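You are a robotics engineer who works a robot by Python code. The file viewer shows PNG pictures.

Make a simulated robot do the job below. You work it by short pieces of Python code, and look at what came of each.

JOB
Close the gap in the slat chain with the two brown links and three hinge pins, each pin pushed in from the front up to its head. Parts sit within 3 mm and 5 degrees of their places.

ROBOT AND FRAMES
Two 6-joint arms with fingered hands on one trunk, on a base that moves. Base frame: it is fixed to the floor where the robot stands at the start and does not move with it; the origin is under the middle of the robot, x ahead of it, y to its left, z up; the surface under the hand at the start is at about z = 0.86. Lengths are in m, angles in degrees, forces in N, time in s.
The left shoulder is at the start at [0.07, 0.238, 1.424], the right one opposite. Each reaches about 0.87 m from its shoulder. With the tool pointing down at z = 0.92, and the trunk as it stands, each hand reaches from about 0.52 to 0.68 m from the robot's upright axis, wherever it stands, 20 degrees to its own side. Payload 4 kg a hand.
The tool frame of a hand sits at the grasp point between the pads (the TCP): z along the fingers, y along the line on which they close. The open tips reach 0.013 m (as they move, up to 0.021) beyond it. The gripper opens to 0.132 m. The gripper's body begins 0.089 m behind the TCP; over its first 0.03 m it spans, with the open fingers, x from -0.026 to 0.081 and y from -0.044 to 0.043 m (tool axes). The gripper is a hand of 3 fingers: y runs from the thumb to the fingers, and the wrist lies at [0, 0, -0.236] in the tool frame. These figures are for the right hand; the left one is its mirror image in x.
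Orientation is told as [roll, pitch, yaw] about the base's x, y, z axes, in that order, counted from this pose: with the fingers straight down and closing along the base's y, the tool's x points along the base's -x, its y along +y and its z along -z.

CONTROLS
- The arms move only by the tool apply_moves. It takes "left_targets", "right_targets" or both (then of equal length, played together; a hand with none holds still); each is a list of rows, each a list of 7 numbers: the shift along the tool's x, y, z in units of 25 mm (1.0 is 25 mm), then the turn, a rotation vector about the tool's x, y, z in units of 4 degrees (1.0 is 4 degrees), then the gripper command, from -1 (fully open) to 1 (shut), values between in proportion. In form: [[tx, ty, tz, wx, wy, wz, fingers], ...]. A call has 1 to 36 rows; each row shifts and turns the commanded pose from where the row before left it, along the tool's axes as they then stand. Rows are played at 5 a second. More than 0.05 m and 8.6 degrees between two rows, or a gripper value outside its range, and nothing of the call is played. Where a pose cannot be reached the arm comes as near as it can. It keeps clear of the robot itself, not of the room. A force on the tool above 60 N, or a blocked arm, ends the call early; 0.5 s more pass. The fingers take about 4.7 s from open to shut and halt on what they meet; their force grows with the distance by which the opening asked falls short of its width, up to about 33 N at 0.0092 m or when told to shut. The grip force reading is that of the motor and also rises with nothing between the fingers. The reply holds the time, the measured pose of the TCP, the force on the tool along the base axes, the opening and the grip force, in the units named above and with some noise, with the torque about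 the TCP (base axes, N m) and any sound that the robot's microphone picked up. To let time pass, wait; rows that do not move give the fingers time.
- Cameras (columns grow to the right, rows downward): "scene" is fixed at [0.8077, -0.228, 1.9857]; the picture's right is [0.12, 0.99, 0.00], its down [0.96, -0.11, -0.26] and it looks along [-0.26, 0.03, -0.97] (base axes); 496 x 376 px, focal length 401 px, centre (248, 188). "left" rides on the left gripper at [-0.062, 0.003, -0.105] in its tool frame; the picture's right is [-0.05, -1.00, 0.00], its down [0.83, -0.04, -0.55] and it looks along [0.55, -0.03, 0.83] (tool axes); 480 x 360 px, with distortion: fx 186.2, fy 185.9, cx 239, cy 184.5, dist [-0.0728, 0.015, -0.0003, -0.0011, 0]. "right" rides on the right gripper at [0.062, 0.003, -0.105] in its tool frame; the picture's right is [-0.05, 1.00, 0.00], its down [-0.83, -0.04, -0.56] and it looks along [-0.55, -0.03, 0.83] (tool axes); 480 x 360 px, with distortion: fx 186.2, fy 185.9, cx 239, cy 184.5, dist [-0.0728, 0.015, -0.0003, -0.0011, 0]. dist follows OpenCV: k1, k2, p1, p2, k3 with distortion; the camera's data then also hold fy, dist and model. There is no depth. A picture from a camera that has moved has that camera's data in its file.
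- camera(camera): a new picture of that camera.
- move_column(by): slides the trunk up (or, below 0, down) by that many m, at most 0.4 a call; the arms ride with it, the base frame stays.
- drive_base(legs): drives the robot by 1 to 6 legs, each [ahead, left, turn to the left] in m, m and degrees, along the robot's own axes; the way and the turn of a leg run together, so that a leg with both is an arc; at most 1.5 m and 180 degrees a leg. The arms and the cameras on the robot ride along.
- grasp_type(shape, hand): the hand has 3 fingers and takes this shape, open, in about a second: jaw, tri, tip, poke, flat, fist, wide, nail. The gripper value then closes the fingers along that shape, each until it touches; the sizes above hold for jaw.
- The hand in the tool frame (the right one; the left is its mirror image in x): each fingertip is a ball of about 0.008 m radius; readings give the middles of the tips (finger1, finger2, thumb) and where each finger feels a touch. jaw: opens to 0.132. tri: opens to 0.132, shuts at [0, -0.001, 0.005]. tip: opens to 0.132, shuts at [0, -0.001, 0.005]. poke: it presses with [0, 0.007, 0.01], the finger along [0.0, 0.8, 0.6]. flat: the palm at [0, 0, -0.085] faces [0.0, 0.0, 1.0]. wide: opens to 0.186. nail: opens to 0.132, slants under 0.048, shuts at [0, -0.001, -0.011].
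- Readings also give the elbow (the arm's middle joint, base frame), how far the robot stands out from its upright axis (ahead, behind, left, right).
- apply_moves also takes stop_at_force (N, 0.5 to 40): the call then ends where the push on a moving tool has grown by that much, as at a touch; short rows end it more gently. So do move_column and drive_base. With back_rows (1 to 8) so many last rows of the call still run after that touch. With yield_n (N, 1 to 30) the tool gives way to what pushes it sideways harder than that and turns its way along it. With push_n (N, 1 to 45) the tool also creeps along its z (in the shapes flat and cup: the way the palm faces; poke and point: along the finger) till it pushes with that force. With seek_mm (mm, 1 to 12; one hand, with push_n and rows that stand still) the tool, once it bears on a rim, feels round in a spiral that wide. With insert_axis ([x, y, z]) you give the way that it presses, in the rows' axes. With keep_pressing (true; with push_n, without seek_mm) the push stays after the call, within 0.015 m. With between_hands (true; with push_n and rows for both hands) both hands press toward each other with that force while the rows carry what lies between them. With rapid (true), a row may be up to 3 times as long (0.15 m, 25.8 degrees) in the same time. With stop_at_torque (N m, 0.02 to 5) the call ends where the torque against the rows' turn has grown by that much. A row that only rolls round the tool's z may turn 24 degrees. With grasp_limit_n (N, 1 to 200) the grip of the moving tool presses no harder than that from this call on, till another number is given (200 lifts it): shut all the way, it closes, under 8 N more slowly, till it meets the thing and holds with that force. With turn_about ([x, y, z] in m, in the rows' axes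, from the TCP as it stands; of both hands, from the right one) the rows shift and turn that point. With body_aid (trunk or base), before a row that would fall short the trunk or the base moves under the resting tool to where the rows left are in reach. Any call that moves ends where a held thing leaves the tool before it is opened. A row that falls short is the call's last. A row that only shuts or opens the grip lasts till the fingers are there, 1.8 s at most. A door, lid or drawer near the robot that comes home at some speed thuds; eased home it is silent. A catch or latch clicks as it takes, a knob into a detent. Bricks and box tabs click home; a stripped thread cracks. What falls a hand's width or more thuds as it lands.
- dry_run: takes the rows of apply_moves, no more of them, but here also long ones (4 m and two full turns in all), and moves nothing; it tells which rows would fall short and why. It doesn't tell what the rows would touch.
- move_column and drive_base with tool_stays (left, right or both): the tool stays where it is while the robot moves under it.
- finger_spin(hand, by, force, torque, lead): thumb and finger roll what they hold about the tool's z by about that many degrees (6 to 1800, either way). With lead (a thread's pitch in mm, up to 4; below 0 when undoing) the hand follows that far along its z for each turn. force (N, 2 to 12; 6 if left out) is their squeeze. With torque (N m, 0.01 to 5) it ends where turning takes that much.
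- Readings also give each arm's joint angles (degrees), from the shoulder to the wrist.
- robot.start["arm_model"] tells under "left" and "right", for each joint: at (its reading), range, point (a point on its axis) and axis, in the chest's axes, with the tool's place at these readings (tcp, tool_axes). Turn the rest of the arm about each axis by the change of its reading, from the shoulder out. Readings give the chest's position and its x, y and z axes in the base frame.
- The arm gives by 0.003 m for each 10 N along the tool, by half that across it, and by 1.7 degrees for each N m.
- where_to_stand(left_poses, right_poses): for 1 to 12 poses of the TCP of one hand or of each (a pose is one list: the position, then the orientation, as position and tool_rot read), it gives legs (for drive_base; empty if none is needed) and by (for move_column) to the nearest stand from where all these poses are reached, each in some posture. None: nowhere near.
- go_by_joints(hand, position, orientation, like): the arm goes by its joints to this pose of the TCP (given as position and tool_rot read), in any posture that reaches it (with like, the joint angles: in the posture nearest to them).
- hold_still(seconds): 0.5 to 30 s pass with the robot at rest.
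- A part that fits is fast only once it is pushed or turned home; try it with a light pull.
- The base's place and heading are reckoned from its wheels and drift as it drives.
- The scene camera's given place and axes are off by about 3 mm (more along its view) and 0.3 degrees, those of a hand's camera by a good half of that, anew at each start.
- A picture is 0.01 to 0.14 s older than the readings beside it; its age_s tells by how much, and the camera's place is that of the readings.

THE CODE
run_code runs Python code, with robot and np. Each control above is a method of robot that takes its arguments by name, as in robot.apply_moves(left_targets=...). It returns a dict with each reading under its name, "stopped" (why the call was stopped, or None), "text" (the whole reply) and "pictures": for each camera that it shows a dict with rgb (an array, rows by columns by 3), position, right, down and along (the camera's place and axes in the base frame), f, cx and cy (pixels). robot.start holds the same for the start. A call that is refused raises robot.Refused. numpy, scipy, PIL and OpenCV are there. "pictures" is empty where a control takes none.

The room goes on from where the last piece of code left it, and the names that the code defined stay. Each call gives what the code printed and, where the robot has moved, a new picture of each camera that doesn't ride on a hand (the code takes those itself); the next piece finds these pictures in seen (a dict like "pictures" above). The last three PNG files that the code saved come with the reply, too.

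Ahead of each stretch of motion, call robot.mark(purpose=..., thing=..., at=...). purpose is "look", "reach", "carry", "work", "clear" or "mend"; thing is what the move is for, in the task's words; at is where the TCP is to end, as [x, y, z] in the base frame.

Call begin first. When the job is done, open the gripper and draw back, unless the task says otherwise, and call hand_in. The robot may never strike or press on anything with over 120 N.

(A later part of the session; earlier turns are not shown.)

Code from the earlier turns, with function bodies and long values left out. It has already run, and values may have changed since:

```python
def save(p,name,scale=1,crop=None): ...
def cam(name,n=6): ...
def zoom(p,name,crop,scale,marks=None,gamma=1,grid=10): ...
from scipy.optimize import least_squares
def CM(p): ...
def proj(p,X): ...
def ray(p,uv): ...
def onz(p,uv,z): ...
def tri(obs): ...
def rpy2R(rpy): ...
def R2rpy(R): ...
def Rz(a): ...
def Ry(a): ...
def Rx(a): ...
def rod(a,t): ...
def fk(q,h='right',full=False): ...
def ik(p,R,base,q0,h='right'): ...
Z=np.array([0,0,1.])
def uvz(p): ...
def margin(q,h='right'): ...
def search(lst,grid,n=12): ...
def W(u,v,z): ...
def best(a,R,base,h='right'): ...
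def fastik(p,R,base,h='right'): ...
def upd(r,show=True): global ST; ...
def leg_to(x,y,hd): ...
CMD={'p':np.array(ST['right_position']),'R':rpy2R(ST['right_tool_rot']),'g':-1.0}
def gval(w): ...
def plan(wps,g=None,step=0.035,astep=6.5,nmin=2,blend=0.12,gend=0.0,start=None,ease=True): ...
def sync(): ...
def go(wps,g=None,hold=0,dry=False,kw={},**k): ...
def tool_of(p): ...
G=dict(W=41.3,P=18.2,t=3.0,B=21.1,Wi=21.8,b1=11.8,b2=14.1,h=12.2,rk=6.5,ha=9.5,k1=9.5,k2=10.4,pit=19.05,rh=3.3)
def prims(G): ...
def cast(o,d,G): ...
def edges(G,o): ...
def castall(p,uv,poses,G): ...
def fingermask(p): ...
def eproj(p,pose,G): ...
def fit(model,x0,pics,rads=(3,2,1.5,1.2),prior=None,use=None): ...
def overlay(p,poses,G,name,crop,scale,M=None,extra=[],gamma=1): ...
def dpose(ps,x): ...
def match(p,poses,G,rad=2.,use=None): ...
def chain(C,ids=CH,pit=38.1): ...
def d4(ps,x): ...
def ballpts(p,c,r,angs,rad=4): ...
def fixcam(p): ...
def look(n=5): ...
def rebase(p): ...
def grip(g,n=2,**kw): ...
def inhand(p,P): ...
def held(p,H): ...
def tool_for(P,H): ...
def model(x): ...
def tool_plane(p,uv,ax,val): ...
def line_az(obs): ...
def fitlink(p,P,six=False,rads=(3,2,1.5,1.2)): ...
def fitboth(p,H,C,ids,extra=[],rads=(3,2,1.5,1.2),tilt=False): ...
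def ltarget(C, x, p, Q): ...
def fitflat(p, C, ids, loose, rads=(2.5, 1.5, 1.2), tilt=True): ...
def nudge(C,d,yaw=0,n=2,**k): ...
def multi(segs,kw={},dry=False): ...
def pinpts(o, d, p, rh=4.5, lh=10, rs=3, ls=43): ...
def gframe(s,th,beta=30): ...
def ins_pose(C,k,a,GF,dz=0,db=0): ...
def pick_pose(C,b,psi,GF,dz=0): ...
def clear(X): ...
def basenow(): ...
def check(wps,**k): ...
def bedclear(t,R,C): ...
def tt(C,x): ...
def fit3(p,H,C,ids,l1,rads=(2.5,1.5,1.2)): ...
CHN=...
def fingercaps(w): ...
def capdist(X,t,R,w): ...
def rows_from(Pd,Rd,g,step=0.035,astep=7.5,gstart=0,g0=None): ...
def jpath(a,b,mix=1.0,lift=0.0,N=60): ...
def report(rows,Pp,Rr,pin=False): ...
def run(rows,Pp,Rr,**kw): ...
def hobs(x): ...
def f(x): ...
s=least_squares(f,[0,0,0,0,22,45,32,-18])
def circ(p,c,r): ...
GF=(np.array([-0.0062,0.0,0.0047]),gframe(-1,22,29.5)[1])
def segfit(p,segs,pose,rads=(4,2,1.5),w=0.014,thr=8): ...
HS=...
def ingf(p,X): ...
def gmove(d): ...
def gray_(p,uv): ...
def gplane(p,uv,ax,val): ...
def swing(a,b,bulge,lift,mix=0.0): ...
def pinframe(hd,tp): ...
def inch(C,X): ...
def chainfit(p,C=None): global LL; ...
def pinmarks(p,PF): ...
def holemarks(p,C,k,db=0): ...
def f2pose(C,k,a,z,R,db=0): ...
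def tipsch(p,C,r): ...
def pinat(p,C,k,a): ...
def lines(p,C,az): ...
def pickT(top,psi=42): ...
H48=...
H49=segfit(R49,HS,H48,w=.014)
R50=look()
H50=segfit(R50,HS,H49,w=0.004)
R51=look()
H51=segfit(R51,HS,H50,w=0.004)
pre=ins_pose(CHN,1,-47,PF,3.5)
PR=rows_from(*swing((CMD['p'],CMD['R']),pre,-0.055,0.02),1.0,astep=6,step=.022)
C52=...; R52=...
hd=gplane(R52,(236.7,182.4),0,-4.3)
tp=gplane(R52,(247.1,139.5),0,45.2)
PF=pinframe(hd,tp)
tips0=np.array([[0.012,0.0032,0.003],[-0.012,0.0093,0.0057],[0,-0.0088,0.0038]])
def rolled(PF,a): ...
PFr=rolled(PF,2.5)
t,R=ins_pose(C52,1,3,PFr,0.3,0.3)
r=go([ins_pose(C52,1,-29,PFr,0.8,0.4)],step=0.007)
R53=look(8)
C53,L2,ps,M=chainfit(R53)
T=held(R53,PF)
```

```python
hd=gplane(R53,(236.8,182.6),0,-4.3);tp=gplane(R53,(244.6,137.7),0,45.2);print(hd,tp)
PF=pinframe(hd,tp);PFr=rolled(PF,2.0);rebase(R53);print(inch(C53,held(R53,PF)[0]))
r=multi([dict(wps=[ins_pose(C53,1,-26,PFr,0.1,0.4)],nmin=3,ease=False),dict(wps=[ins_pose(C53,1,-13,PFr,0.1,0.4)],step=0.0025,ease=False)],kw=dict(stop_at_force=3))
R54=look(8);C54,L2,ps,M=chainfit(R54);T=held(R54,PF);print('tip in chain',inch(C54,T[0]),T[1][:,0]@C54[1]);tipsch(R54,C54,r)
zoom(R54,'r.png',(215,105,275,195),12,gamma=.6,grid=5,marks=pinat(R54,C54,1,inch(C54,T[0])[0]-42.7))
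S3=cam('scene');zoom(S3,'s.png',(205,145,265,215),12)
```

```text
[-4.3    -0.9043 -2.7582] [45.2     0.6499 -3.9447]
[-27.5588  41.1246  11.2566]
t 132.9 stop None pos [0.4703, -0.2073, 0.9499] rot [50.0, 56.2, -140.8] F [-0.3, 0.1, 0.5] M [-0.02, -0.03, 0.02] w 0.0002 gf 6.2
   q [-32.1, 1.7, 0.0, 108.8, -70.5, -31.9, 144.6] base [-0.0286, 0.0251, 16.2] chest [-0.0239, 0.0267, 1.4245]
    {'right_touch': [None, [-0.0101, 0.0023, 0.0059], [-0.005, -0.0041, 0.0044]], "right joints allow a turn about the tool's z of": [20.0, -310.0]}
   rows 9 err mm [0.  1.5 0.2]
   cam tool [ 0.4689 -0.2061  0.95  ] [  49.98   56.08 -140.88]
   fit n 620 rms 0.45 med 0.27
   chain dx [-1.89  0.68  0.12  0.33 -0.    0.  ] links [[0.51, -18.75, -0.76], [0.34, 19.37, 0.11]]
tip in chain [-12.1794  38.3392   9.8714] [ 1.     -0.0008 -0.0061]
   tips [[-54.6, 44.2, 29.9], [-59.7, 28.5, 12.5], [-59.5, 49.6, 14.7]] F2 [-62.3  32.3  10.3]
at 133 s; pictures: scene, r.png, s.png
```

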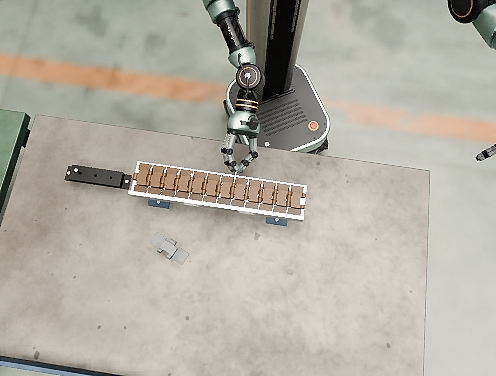

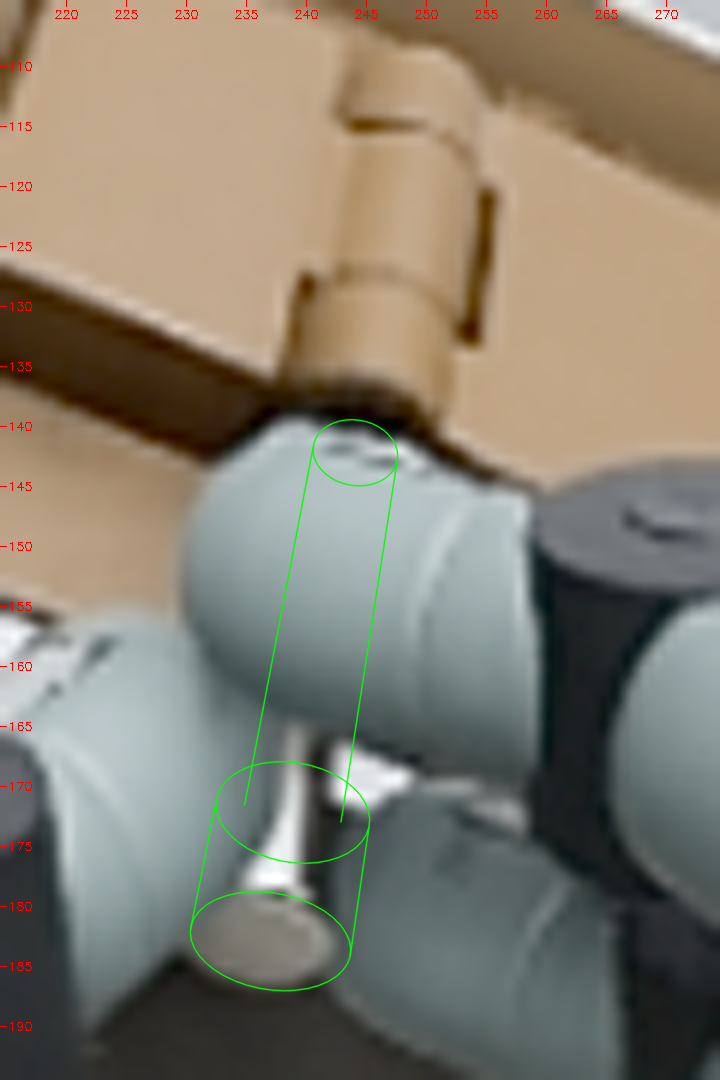

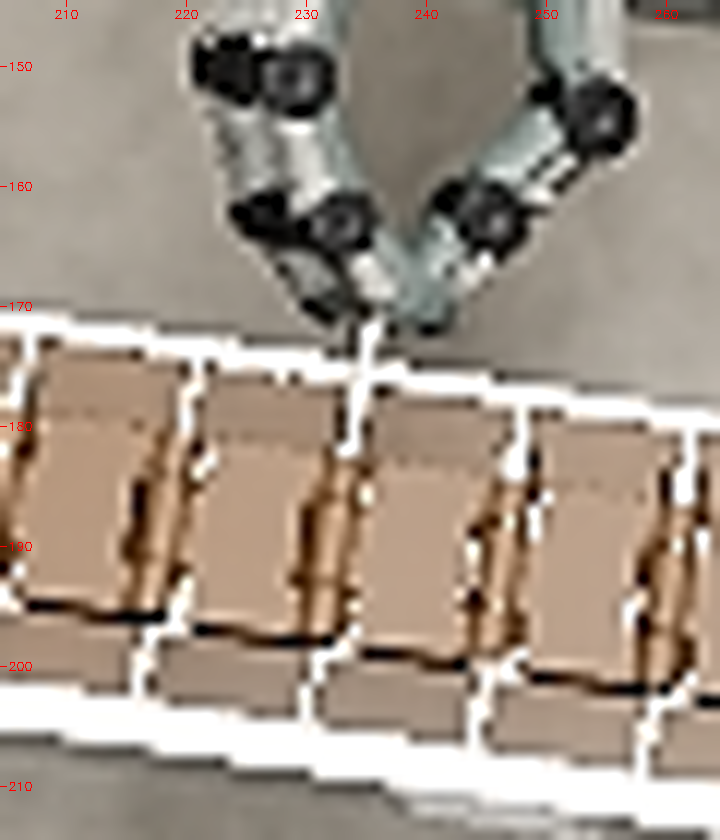

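```python
rebase(R54);M3=CHN[1]/1000;p0=CMD['p']
r=go([(p0+M3@[26,-0.2,0.1],None)],step=0.003,ease=False,kw=dict(stop_at_force=4))
R55=look(8);C55,L2,ps,M=chainfit(R55);T=held(R55,PF);print('tip in chain',inch(C55,T[0]),T[1][:,0]@C55[1]);tipsch(R55,C55,r)
zoom(R55,'r.png',(205,115,285,200),12,gamma=.6,grid=5,marks=pinat(R55,C55,1,inch(C55,T[0])[0]-42.7))
S3=cam('scene');zoom(S3,'s.png',(205,145,265,215),12)
```

```text
t 135.2 stop None pos [0.4945, -0.2148, 0.9493] rot [50.2, 56.2, -140.7] F [-0.3, -0.3, 2.0] M [-0.01, 0.02, 0.02] w 0.0002 gf 3.5
   q [-28.5, 4.6, 0.0, 106.6, -65.9, -33.1, 142.5] base [-0.0286, 0.0251, 16.2] chest [-0.0239, 0.0268, 1.4245]
    {'right_touch': [None, [-0.0103, 0.0031, 0.0068], [-0.0051, -0.0047, 0.0051]], "right joints allow a turn about the tool's z of": [30.0, -310.0]}
   rows 9 err mm [ 0.5 -1.7 -0.8]
   cam tool [ 0.4958 -0.215   0.949 ] [  50.07   56.12 -140.85]
   fit n 552 rms 0.48 med 0.35
   chain dx [ 1.54 -0.26 -0.48  0.18 -0.    0.  ] links [[0.25, -19.41, 0.15], [0.59, 19.23, -0.34]]
tip in chain [12.5697 37.5573  9.5029] [ 1.      0.0011 -0.005 ]
   tips [[-29.9, 43.3, 29.5], [-34.9, 27.6, 12.1], [-34.8, 48.7, 14.2]] F2 [-37.5  31.4   9.9]
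at 135 s; pictures: scene, r.png, s.png
```

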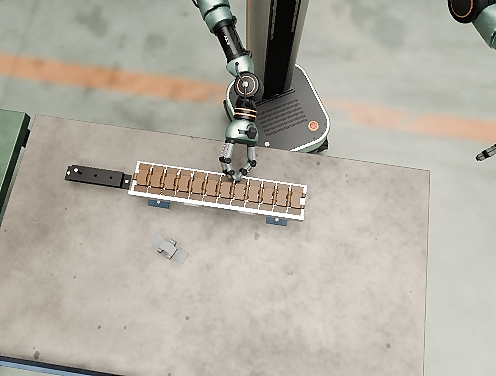

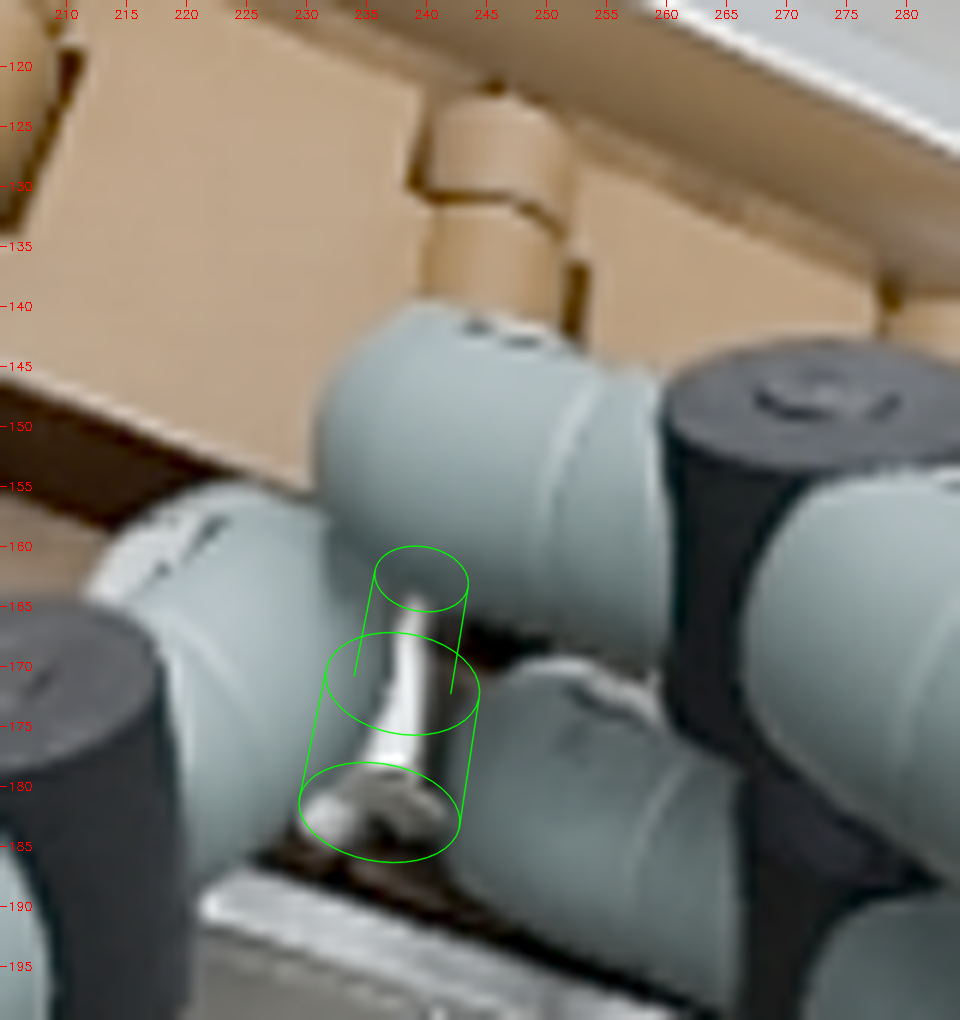

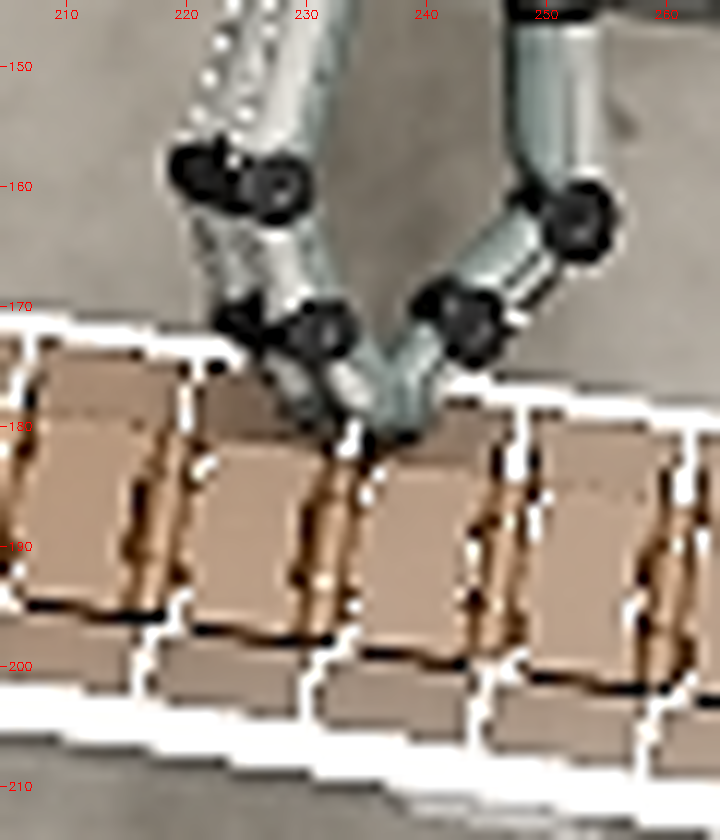

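```python
F2=np.array([-0.012,0.0053,0.005]);Rq=rpy2R([52.2,59.3,-139.7]);rebase(R55);p0=CMD['p']
Cm=(np.mean([C54[0],C55[0],C55[0]],0)*0+C55[0],C55[1])
segs=[dict(wps=[(p0+M3@[-0.3,0,1.8],None)],g=gval(0.013),nmin=2,ease=False,hold=1),dict(wps=[(p0+M3@[-15,1,4],None)],step=0.006,ease=False),dict(wps=[f2pose(C55,1,-53,12.8,Rq,-1.2)],g=1.0,nmin=3,ease=False)]
r=multi(segs)
R56=look(8);C56,L2,ps,M=chainfit(R56);tipsch(R56,C56,r)
zoom(R56,'r.png',(205,115,285,200),12,gamma=.6,grid=5,marks=pinat(R56,C56,1,-30))
S3=cam('scene');zoom(S3,'s.png',(205,145,265,215),12)
```

```text
t 138.4 stop None pos [0.4795, -0.2057, 0.9531] rot [52.7, 59.6, -139.0] F [0.5, 0.6, -0.3] M [-0.01, -0.02, -0.05] w 0.0002 gf 7.7
   q [-30.7, 1.3, 0.0, 106.2, -78.4, -30.9, 153.6] base [-0.0286, 0.0251, 16.2] chest [-0.0239, 0.0268, 1.4245]
    {"right joints allow a turn about the tool's z of": [20.0, -320.0]}
   rows 9 err mm [-1.5 -0.6  1. ]
   cam tool [ 0.4774 -0.2052  0.9513] [  52.66   59.47 -139.04]
   fit n 560 rms 0.45 med 0.31
   chain dx [-1.49 -1.12 -0.81  0.32  0.   -0.  ] links [[1.02, -18.91, -0.6], [-0.0, 19.14, 0.44]]
   tips [[-46.0, 47.6, 32.6], [-53.4, 38.2, 11.8], [-52.9, 51.9, 19.2]] F2 [-53.2  36.8  12.4]
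at 138 s; pictures: scene, r.png, s.png
```

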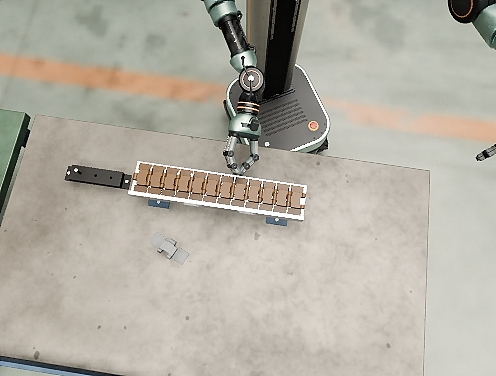

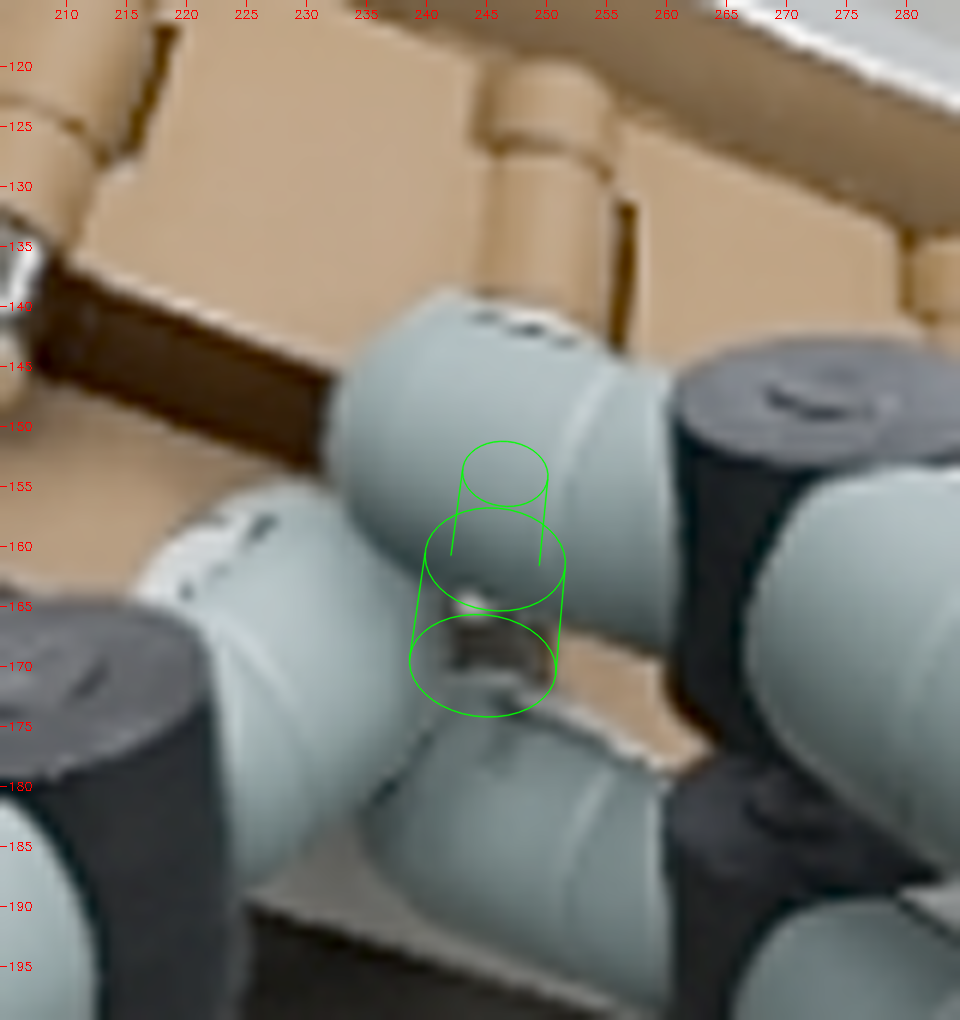

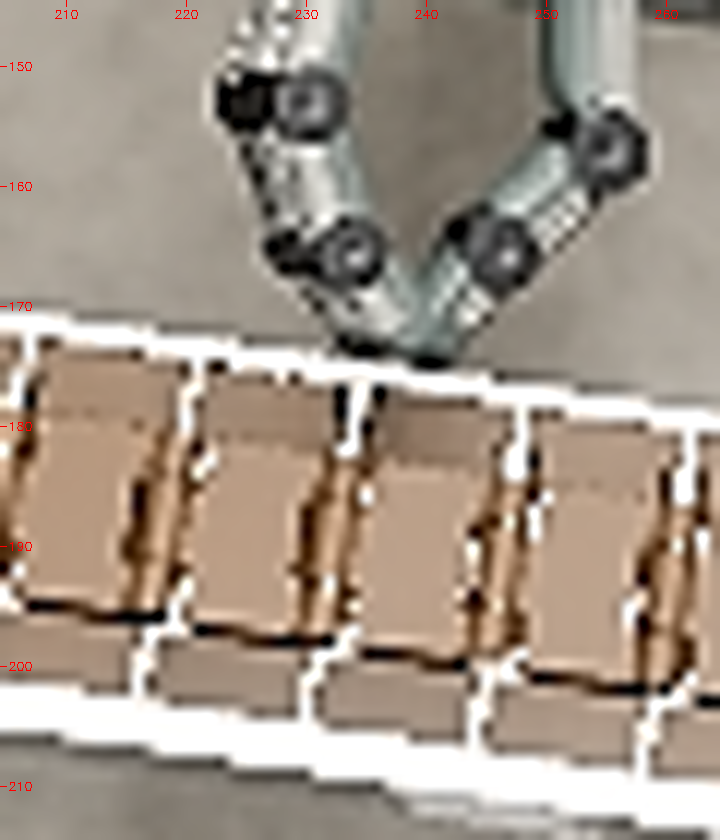

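```python
rebase(R56);p0=CMD['p']
r=multi([dict(wps=[(p0+M3@[5,-0.5,0.8],None)],nmin=2,ease=False),dict(wps=[(p0+M3@[21.5,-1.0,0.9],None)],step=0.0022,ease=False,hold=1)],kw=dict(stop_at_force=14))
R57=look(8);C57,L2,ps,M=chainfit(R57);tipsch(R57,C57,r)
zoom(R57,'r.png',(205,115,285,200),12,gamma=.6,grid=5,marks=pinat(R57,C57,1,-21.2))
```

```text
t 140.9 stop None pos [0.4972, -0.2104, 0.9534] rot [52.5, 59.3, -139.1] F [-6.8, 2.1, 1.7] M [0.0, 0.08, -0.04] w 0.0002 gf 3.0
   q [-27.9, 3.6, 0.0, 104.9, -73.5, -31.8, 150.5] base [-0.0287, 0.0252, 16.2] chest [-0.0262, 0.0283, 1.4248]
    {'right_touch': [None, [-0.0089, -0.0012, 0.0085], None], "right joints allow a turn about the tool's z of": [20.0, -320.0]}
   rows 11 err mm [-0.7  1.4  1.2]
   cam tool [ 0.4967 -0.2098  0.9534] [  52.38   59.26 -139.19]
   fit n 486 rms 0.51 med 0.35
   chain dx [-0.46 -0.3  -0.24  0.26 -0.    0.  ] links [[0.58, -18.28, -1.21], [0.95, 17.68, 1.86]]
   tips [[-28.0, 48.5, 33.7], [-37.0, 41.2, 11.7], [-33.7, 52.5, 20.0]] F2 [-34.5  36.5  14. ]
at 141 s; pictures: scene, r.png
```

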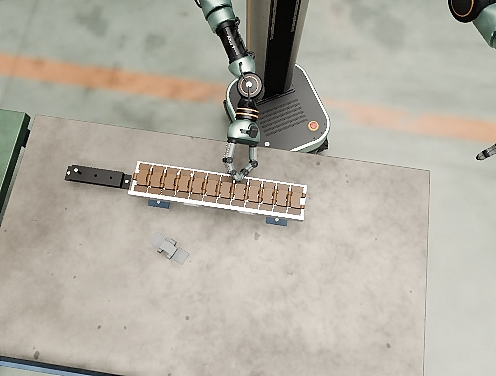

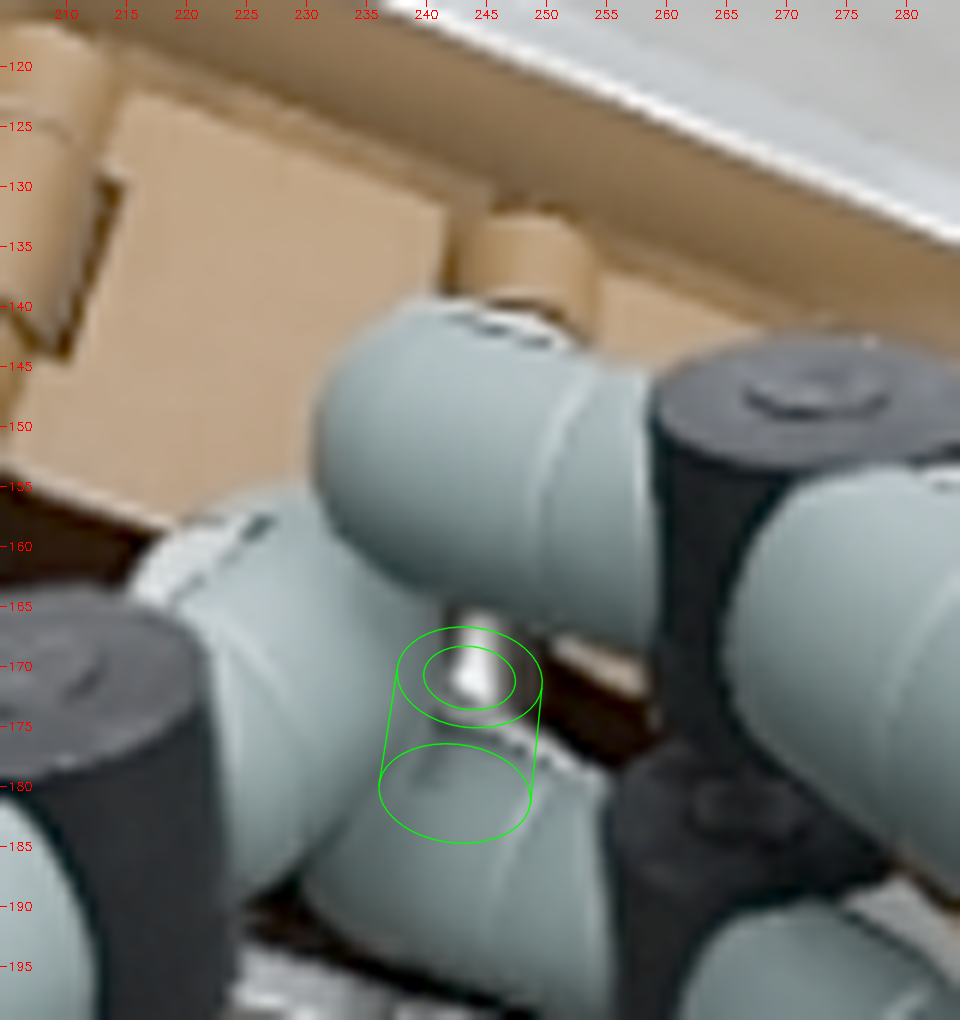

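```python
rebase(R57);p0=CMD['p'];pb=p0+M3@[-44,-6,8]
robot.mark(purpose='clear',thing='second hinge pin',at=[float(a) for a in pb])
r=multi([dict(wps=[(p0+M3@[-12,1,1.0],None)],step=0.006,ease=False),dict(wps=[(pb,None)],g=gval(0.02),step=0.012,ease=False,gend=0.3)])
R58=look(8);C58,L2,ps,M=chainfit(R58)
overlay(R58,ps,G,'r3.png',(60,20,400,220),4,M,gamma=.7)
zoom(R58,'r.png',(140,85,320,175),8,gamma=.7,marks=pinat(R58,C58,1,-21.2)[1:4]+pinat(R58,C58,2,-21.2)[1:4]+pinat(R58,C58,3,-21.2)[1:4])
S4=cam('scene');zoom(S4,'s.png',(180,160,270,215),14)
```

```text
t 142.6 stop None pos [0.4572, -0.2048, 0.9612] rot [52.8, 59.5, -138.9] F [-0.2, -0.3, 1.0] M [0.0, -0.03, -0.03] w 0.0183 gf 0.0
   q [-34.8, 0.0, 0.0, 110.0, -80.0, -30.4, 154.1] base [-0.0286, 0.0251, 16.2] chest [-0.0259, 0.028, 1.4242]
    {"right joints allow a turn about the tool's z of": [20.0, -320.0]}
   rows 6 err mm [ 4.5 -0.8 -0.2]
   cam tool [ 0.4568 -0.2061  0.96  ] [  52.65   59.51 -139.05]
   fit n 473 rms 0.38 med 0.27
   chain dx [ 0.77 -1.22 -0.9   0.05 -0.   -0.  ] links [[2.27, -19.11, 0.18], [0.82, 18.73, 0.05]]
at 143 s; pictures: scene, r3.png, r.png, s.png
```

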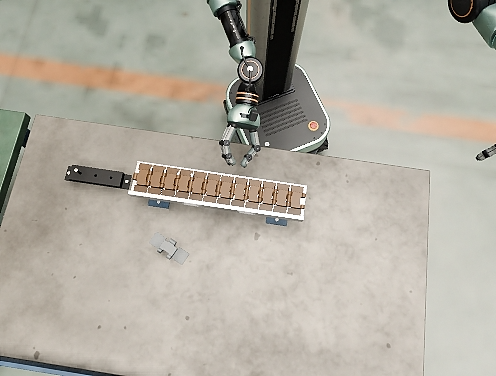

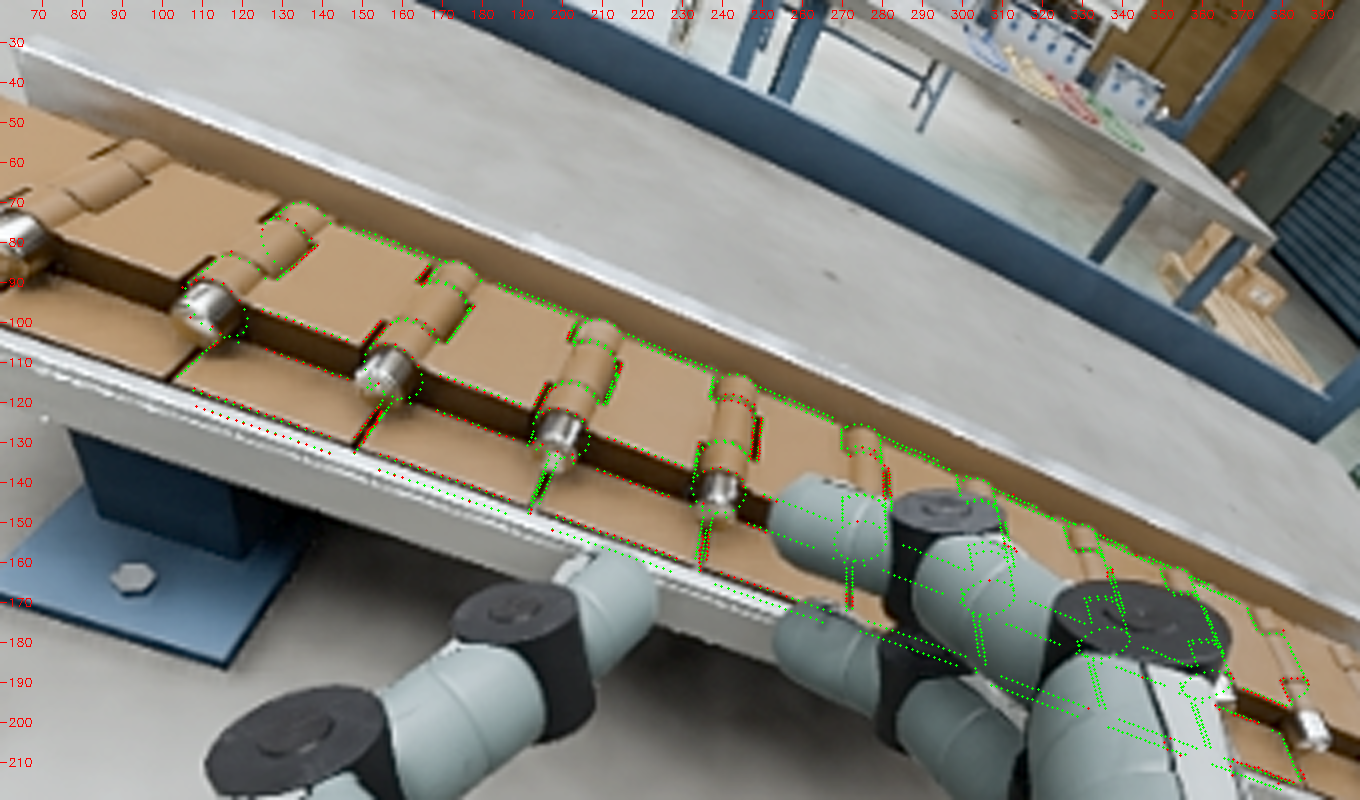

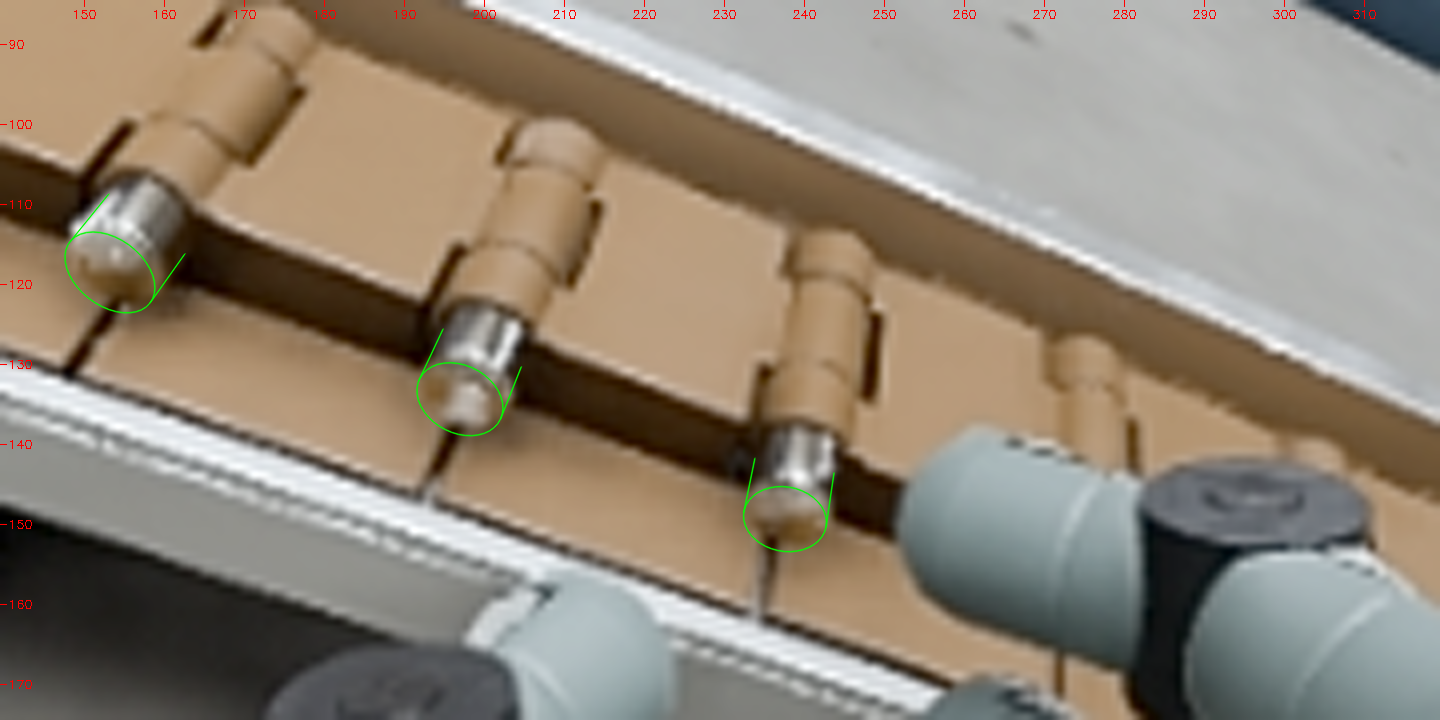

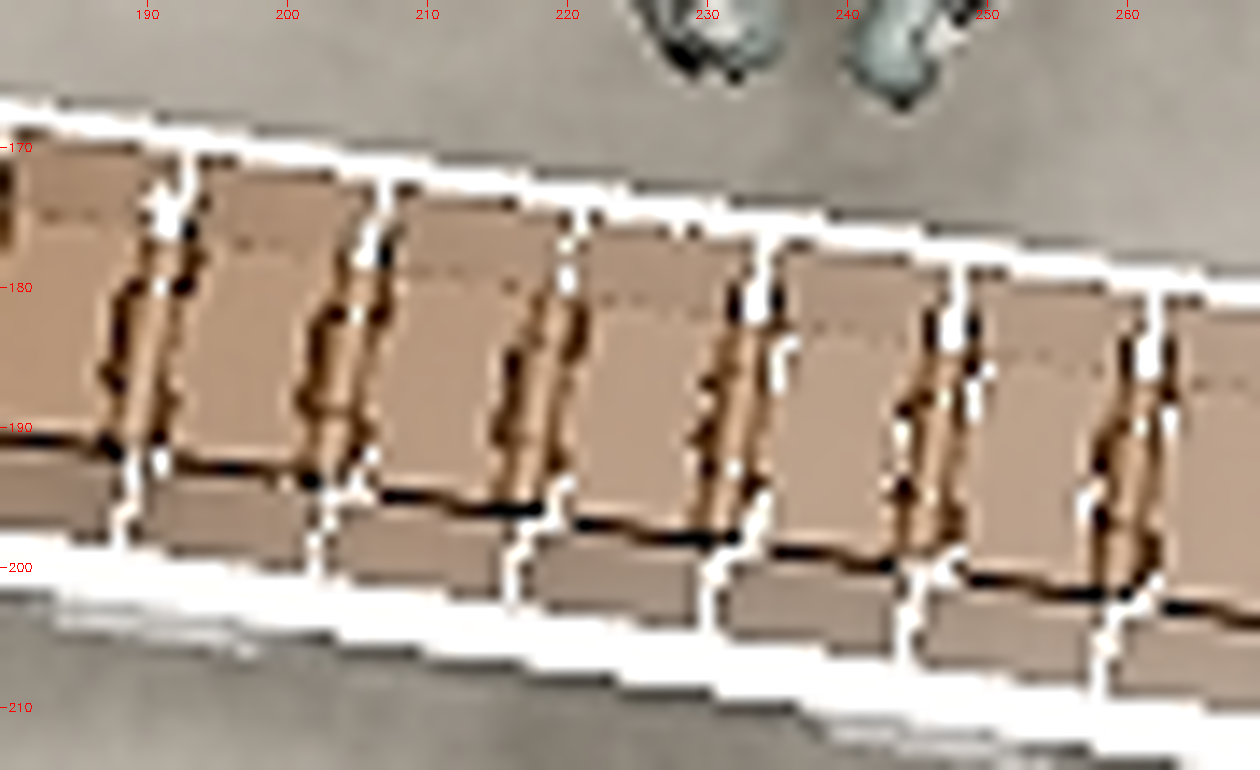

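```python
LL=np.array([[0.3,-19.1,-0.4],[0.5,18.8,0.0]])
HO=(np.mean([h[0] for h in (H48,H49,H50,H51)],0),CHN[1])
OFF=np.array([-4.0,-0.8,-1.0])
top=dpose(HO,[0,-44.6,32,0,0,0])[0];t,R=pickT(top,48);hov=(t+[0,0,0.020],R)
pre=ins_pose(CHN,0,-47,PF,4)
for bulge,lift in ((-0.04,0.015),(-0.02,0.035)):
    report(*rows_from(*swing((t+[0,0,.03],R),pre,bulge,lift),1.0,astep=6,step=.022),pin=True)
rebase(R58)
PR=rows_from(*swing((CMD['p'],CMD['R']),hov,-0.015,0.03),gval(0.018),astep=8.2)
if report(*PR):
    robot.mark(purpose='reach',thing='third hinge pin',at=[float(a) for a in t])
    r=run(*PR)
    R59=look();H59=segfit(R59,HS,HO,w=.018)
    top=dpose(H59,[0,-44.6,32,0,0,0])[0];print(ingf(R59,top))
    zoom(R59,'r.png',(210,110,280,200),12,gamma=.6,grid=5,marks=pinpts(top-[0,0,.01],-Z,R59,rh=4.75,ls=22))
```

```text
margins [18, 17, 15, 12, 9, 6, 3, 2, 3, 6, 10, 15, 21, 20, 19, 19, 19, 19, 20, 21, 21, 22, 23, 24, 24, 20]
   tip in chain [[2, -404, -37], [-7, -389, -33], [-22, -357, -26], [-34, -322, -19], [-43, -284, -11], [-49, -245, -4], [-53, -207, 1], [-55, -171, 6], [-55, -136, 10], [-54, -102, 13], [-52, -69, 15], [-49, -35, 17], [-47, -7, 18]]
   body clear 39
    25 right hand would fall short: row 3, 4, 5, 6, 7, 8, 9, 10, 11, 12, 13, 14, 15, 16, 17, 18, 19, 20, 21, 22, 23, 24, 25 (row 3: the arm would meet the robot's body; short by 0.014 m and 3.0 degrees; no clear posture reaches the last pose from here; it does with the base 0.0 m ahead and 0.2 to the left and the trunk moved by -0.3; with body_aid the robot looks for a place from which the rows are in reach)
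   margins [18, 17, 15, 12, 8, 5, 0, -3, -9, -5, 0, 6, 12, 18, 18, 18, 17, 18, 19, 20, 21, 23, 24, 24, 24, 20]
   tip in chain [[2, -404, -37], [-4, -389, -30], [-14, -356, -17], [-21, -320, -4], [-26, -281, 7], [-30, -243, 15], [-33, -205, 21], [-36, -170, 25], [-38, -135, 27], [-40, -102, 27], [-42, -68, 25], [-44, -35, 22], [-46, -7, 19]]
   body clear 48
    25 right hand would fall short: row 3, 4, 5, 6, 7, 8, 9, 10, 11, 12, 13, 14, 15, 16, 17, 18, 19, 20, 21, 22, 23, 24, 25 (row 3: the arm would meet the robot's body; short by 0.014 m and 4.0 degrees; no clear posture reaches the last pose from here; it does with the base 0.0 m ahead and 0.2 to the left and the trunk moved by -0.3; with body_aid the robot looks for a place from which the rows are in reach)
   margins [17, 23, 28, 27, 24, 22, 21, 20, 20, 21, 23, 18, 13, 10, 9, 10, 13, 16, 18, 19]
   tip in chain [[-64, 36, 24], [-63, 10, 27], [-60, -38, 34], [-56, -84, 38], [-52, -131, 40], [-47, -179, 40], [-39, -229, 35], [-28, -284, 26], [-15, -344, 11], [-1, -394, -5]]
   body clear 39
    19 every row is in reach
t 147.6 stop None pos [0.4157, -0.6472, 0.9341] rot [-11.3, -18.8, -100.9] F [0.0, -0.2, -0.4] M [-0.04, -0.02, -0.01] w 0.0176 gf 0.1
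   q [-0.8, 61.3, 0.0, 48.7, 47.5, -79.6, -3.7] base [-0.0286, 0.0251, 16.2] chest [-0.0233, 0.0248, 1.425]
    {"right joints allow a turn about the tool's z of": [170.0, -160.0]}
   err mm [-2.  -0.5 -0.4]
   cam tool [ 0.4156 -0.648   0.9335] [ -11.28  -18.86 -100.9 ]
   holder n 101 med 0.12 dx [ 0.03 -0.04 -0.63 -0.12]
[15.5664 -1.5737  1.3098]
at 148 s; pictures: scene, r.png
```

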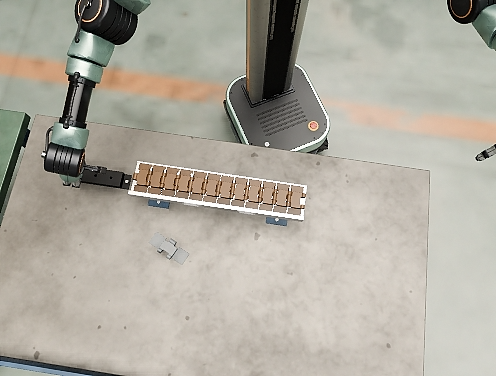

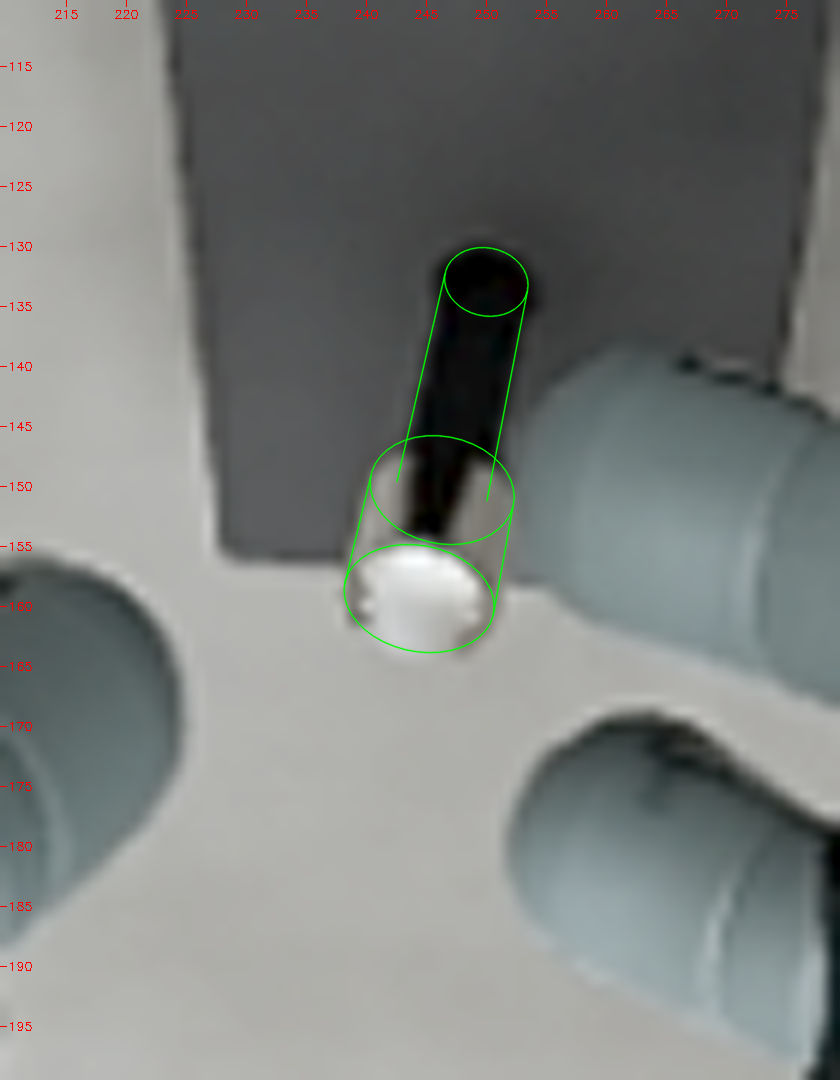

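```python
top=dpose(H59,[0,-44.8,32,0,0,0])[0];rebase(R59);t,R=pickT(top,48)
r=go([(t+[0,0,0.012],R),(t,R)],g=gval(0.014),step=0.007,hold=1)
R60=look();H60=segfit(R60,HS,H59,w=.014)
top=dpose(H60,[0,-44.8,32,0,0,0])[0];print(ingf(R60,top))
zoom(R60,'r.png',(215,130,270,195),16,gamma=.6,grid=5,marks=pinpts(top-[0,0,.01],-Z,R60,rh=4.75,ls=22))
```

```text
t 148.8 stop None pos [0.4188, -0.6449, 0.915] rot [-11.4, -19.1, -100.3] F [-0.9, -0.5, -0.4] M [0.04, 0.0, 0.0] w 0.0149 gf 0.0
   q [3.9, 57.7, 0.0, 43.7, 42.0, -77.9, -6.3] base [-0.0286, 0.0251, 16.2] chest [-0.0231, 0.0248, 1.425]
    {"right joints allow a turn about the tool's z of": [180.0, -160.0]}
   rows 6 err mm [1.2 2.  1.1]
   cam tool [ 0.4173 -0.6469  0.915 ] [ -11.43  -19.34 -100.29]
   holder n 86 med 0.15 dx [-0.65 -2.6   0.55 -0.04]
[-3.3717 -1.5648 -3.5094]
at 149 s; pictures: scene, r.png
```

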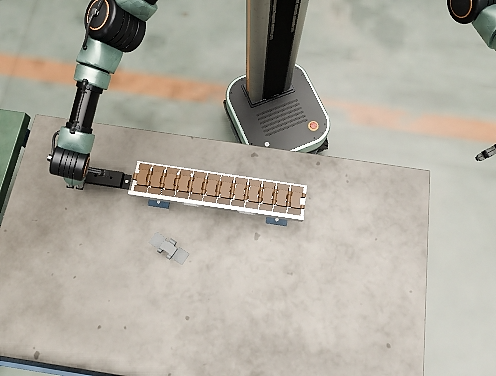

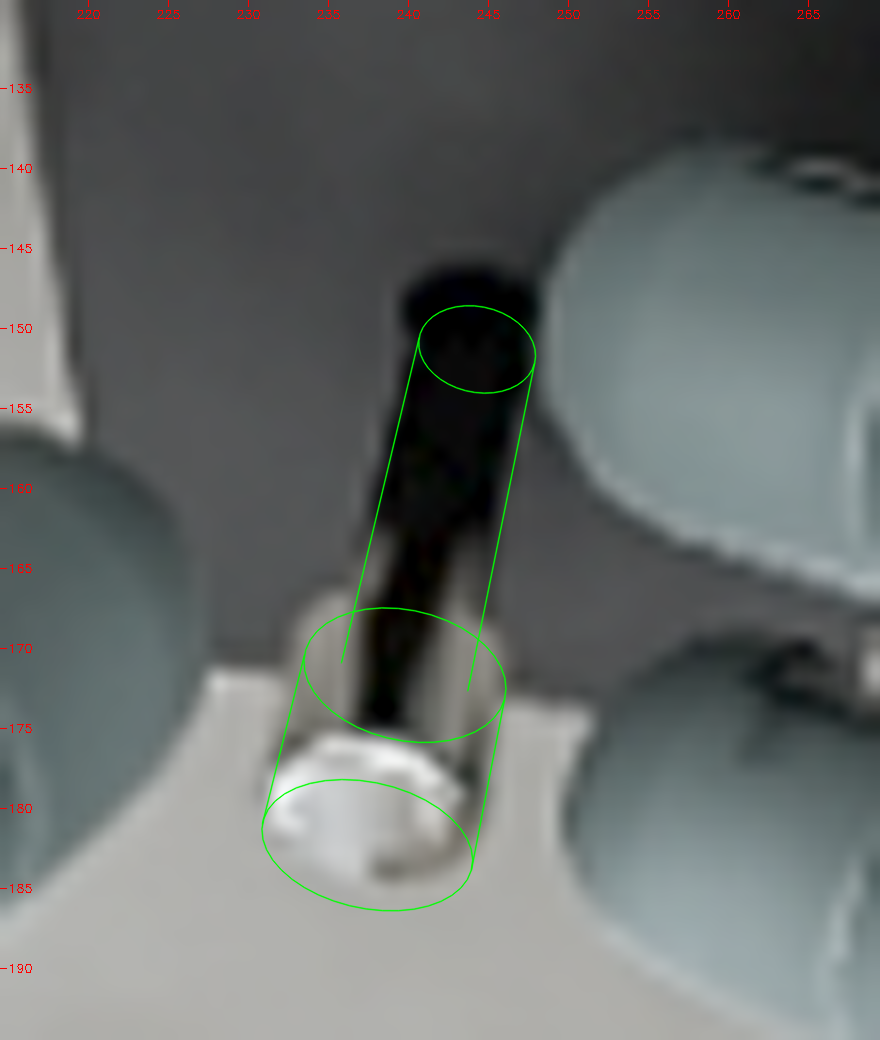

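```python
def blob(p,uv,rad=9):
    u,v=int(round(uv[0])),int(round(uv[1]));im=p['rgb'][v-rad:v+rad+1,u-rad:u+rad+1].astype(float).mean(2);bg=np.median(im);w=np.clip((bg*.75-im)/(bg*.5),0,1)
    yy,xx=np.mgrid[v-rad:v+rad+1,u-rad:u+rad+1];return np.array([(w*xx).sum(),(w*yy).sum()])/w.sum()
obs=[(blob(R60,proj(R60,dpose(H59,[0,b_,0,0,0,0])[0])[0]),(0,b_,0)) for b_ in (0.4,45.7)]+[((243.9,149.2),(0,-44.9,0))]
print(obs)
s=least_squares(lambda x:np.concatenate([proj(R60,dpose(dpose(H60,np.r_[x,0,0,0]),np.r_[X,0,0,0])[0])[0]-uv for uv,X in obs]),np.zeros(3));print(s.x,s.fun)
for z in (H60[0][2],H60[0][2]+s.x[2]/1000,H59[0][2]): print(z,ingf(R60,onz(R60,(237.4,180.1),z+.032)))
zoom(R60,'r.png',(180,20,310,200),5,gamma=.6,marks=[[o[0]] for o in obs])
```

```text
numpy/_core/fromnumeric.py:3860: RuntimeWarning: Mean of empty slice.
  return _methods._mean(a, axis=axis, dtype=dtype,
numpy/_core/_methods.py:144: RuntimeWarning: invalid value encountered in scalar divide
  ret = ret.dtype.type(ret / rcount)
Traceback (most recent call last):
  File "code92", line 5, in <module>
    obs=[(blob(R60,proj(R60,dpose(H59,[0,b_,0,0,0,0])[0])[0]),(0,b_,0)) for b_ in (0.4,45.7)]+[((243.9,149.2),(0,-44.9,0))]
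          ~~~~^^^^^^^^^^^^^^^^^^^^^^^^^^^^^^^^^^^^^^^^^^^^^^^
  File "code92", line 4, in blob
    yy,xx=np.mgrid[v-rad:v+rad+1,u-rad:u+rad+1];return np.array([(w*xx).sum(),(w*yy).sum()])/w.sum()
                                                                  ~^~~
ValueError: operands could not be broadcast together with shapes (0,19) (19,19)
at 149 s; pictures: none, as the robot has not moved
```

```python
obs=[(blob(R60,proj(R60,dpose(H59,[0,0.4,0,0,0,0])[0])[0],11),(0,0.4,0)),((243.9,149.2),(0,-44.9,0))]
print(obs)
s=least_squares(lambda x:np.concatenate([proj(R60,dpose(dpose(H60,np.r_[x,0,0,0]),np.r_[X,0,0,0])[0])[0]-uv for uv,X in obs]),np.zeros(3));print(s.x,s.fun)
for z in (H60[0][2],H60[0][2]+s.x[2]/1000,H59[0][2]): print(z,ingf(R60,onz(R60,(237.4,180.1),z+.032)))
zoom(R60,'r.png',(180,20,310,200),5,gamma=.6,marks=[[o[0]] for o in obs])
```

```text
[(array([243.9393,  95.5032]), (0, 0.4, 0)), ((243.9, 149.2), (0, -44.9, 0))]
[-0.3308  1.3145 -1.231 ] [-0.181   0.0014  0.2356 -0.0014]
0.8840863896567365 [-3.3874 -0.4148 -1.0316]
0.88285540197733 [-2.1465 -0.8897 -2.6021]
0.8835377079970038 [-2.8343 -0.6265 -1.7316]
at 149 s; pictures: r.png
```

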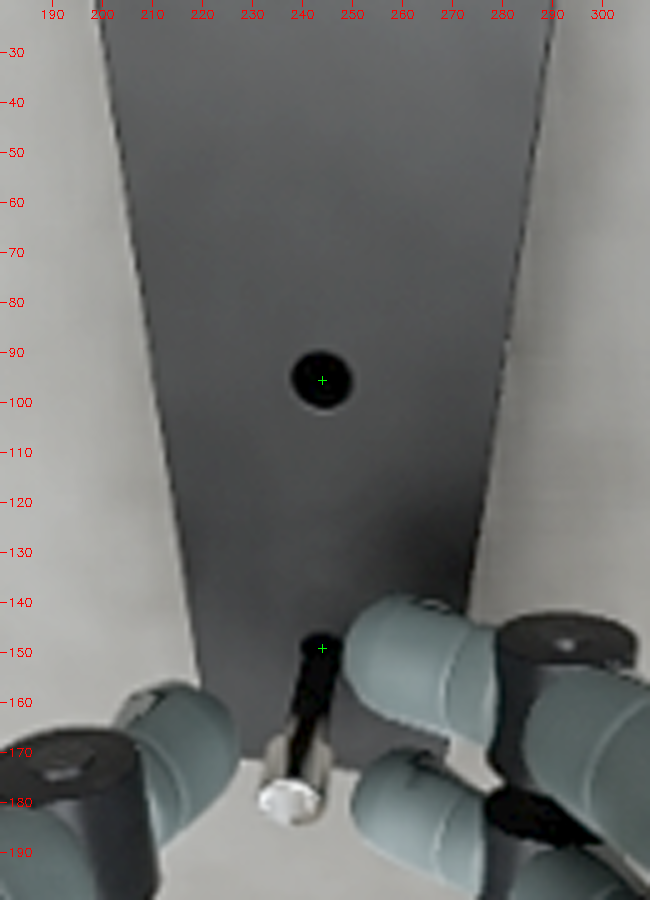

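```python
rebase(R60);pg=gmove([1.1,0.2,-0.4])
r=multi([dict(wps=[(pg,None)],nmin=2,ease=False),dict(wps=[(pg,None)],g=1.0,nmin=3,ease=False)],kw=dict(grasp_limit_n=6));print(r['right_fingertips'])
R61=look();H61=segfit(R61,HS,H59,w=0.004)
top=dpose(H61,[0,-44.8,32,0,0,0])[0];print(ingf(R61,top))
zoom(R61,'r.png',(215,130,270,195),16,gamma=.6,grid=5)
```

```text
t 150.7 stop None pos [0.4179, -0.6449, 0.9145] rot [-11.3, -19.1, -100.3] F [0.4, 0.1, -0.1] M [-0.01, 0.0, -0.01] w 0.0004 gf 3.1
   q [3.9, 57.7, 0.0, 43.7, 42.0, -77.8, -6.2] base [-0.0286, 0.0251, 16.2] chest [-0.023, 0.0249, 1.425]
    {'left_mean force': [-0.11, 0.08, 0.32], 'right_mean force': [0.33, 0.05, 0.06], 'right_touch': [None, [-0.0114, 0.002, 0.0073], [-0.0069, -0.005, 0.0057]], "right joints allow a turn about the tool's z of": [180.0, -160.0]}
   rows 5 err mm [1.  2.1 0.6]
[[0.0124, 0.0065, 0.0042], [-0.0122, 0.0089, 0.0053], [0.0005, -0.0082, 0.003]]
   cam tool [ 0.4185 -0.6463  0.9137] [ -11.36  -19.25 -100.31]
   holder n 80 med 0.11 dx [ 0.39  0.31  0.13 -0.04]
[-4.2579 -0.706  -1.6954]
at 151 s; pictures: scene, r.png
```

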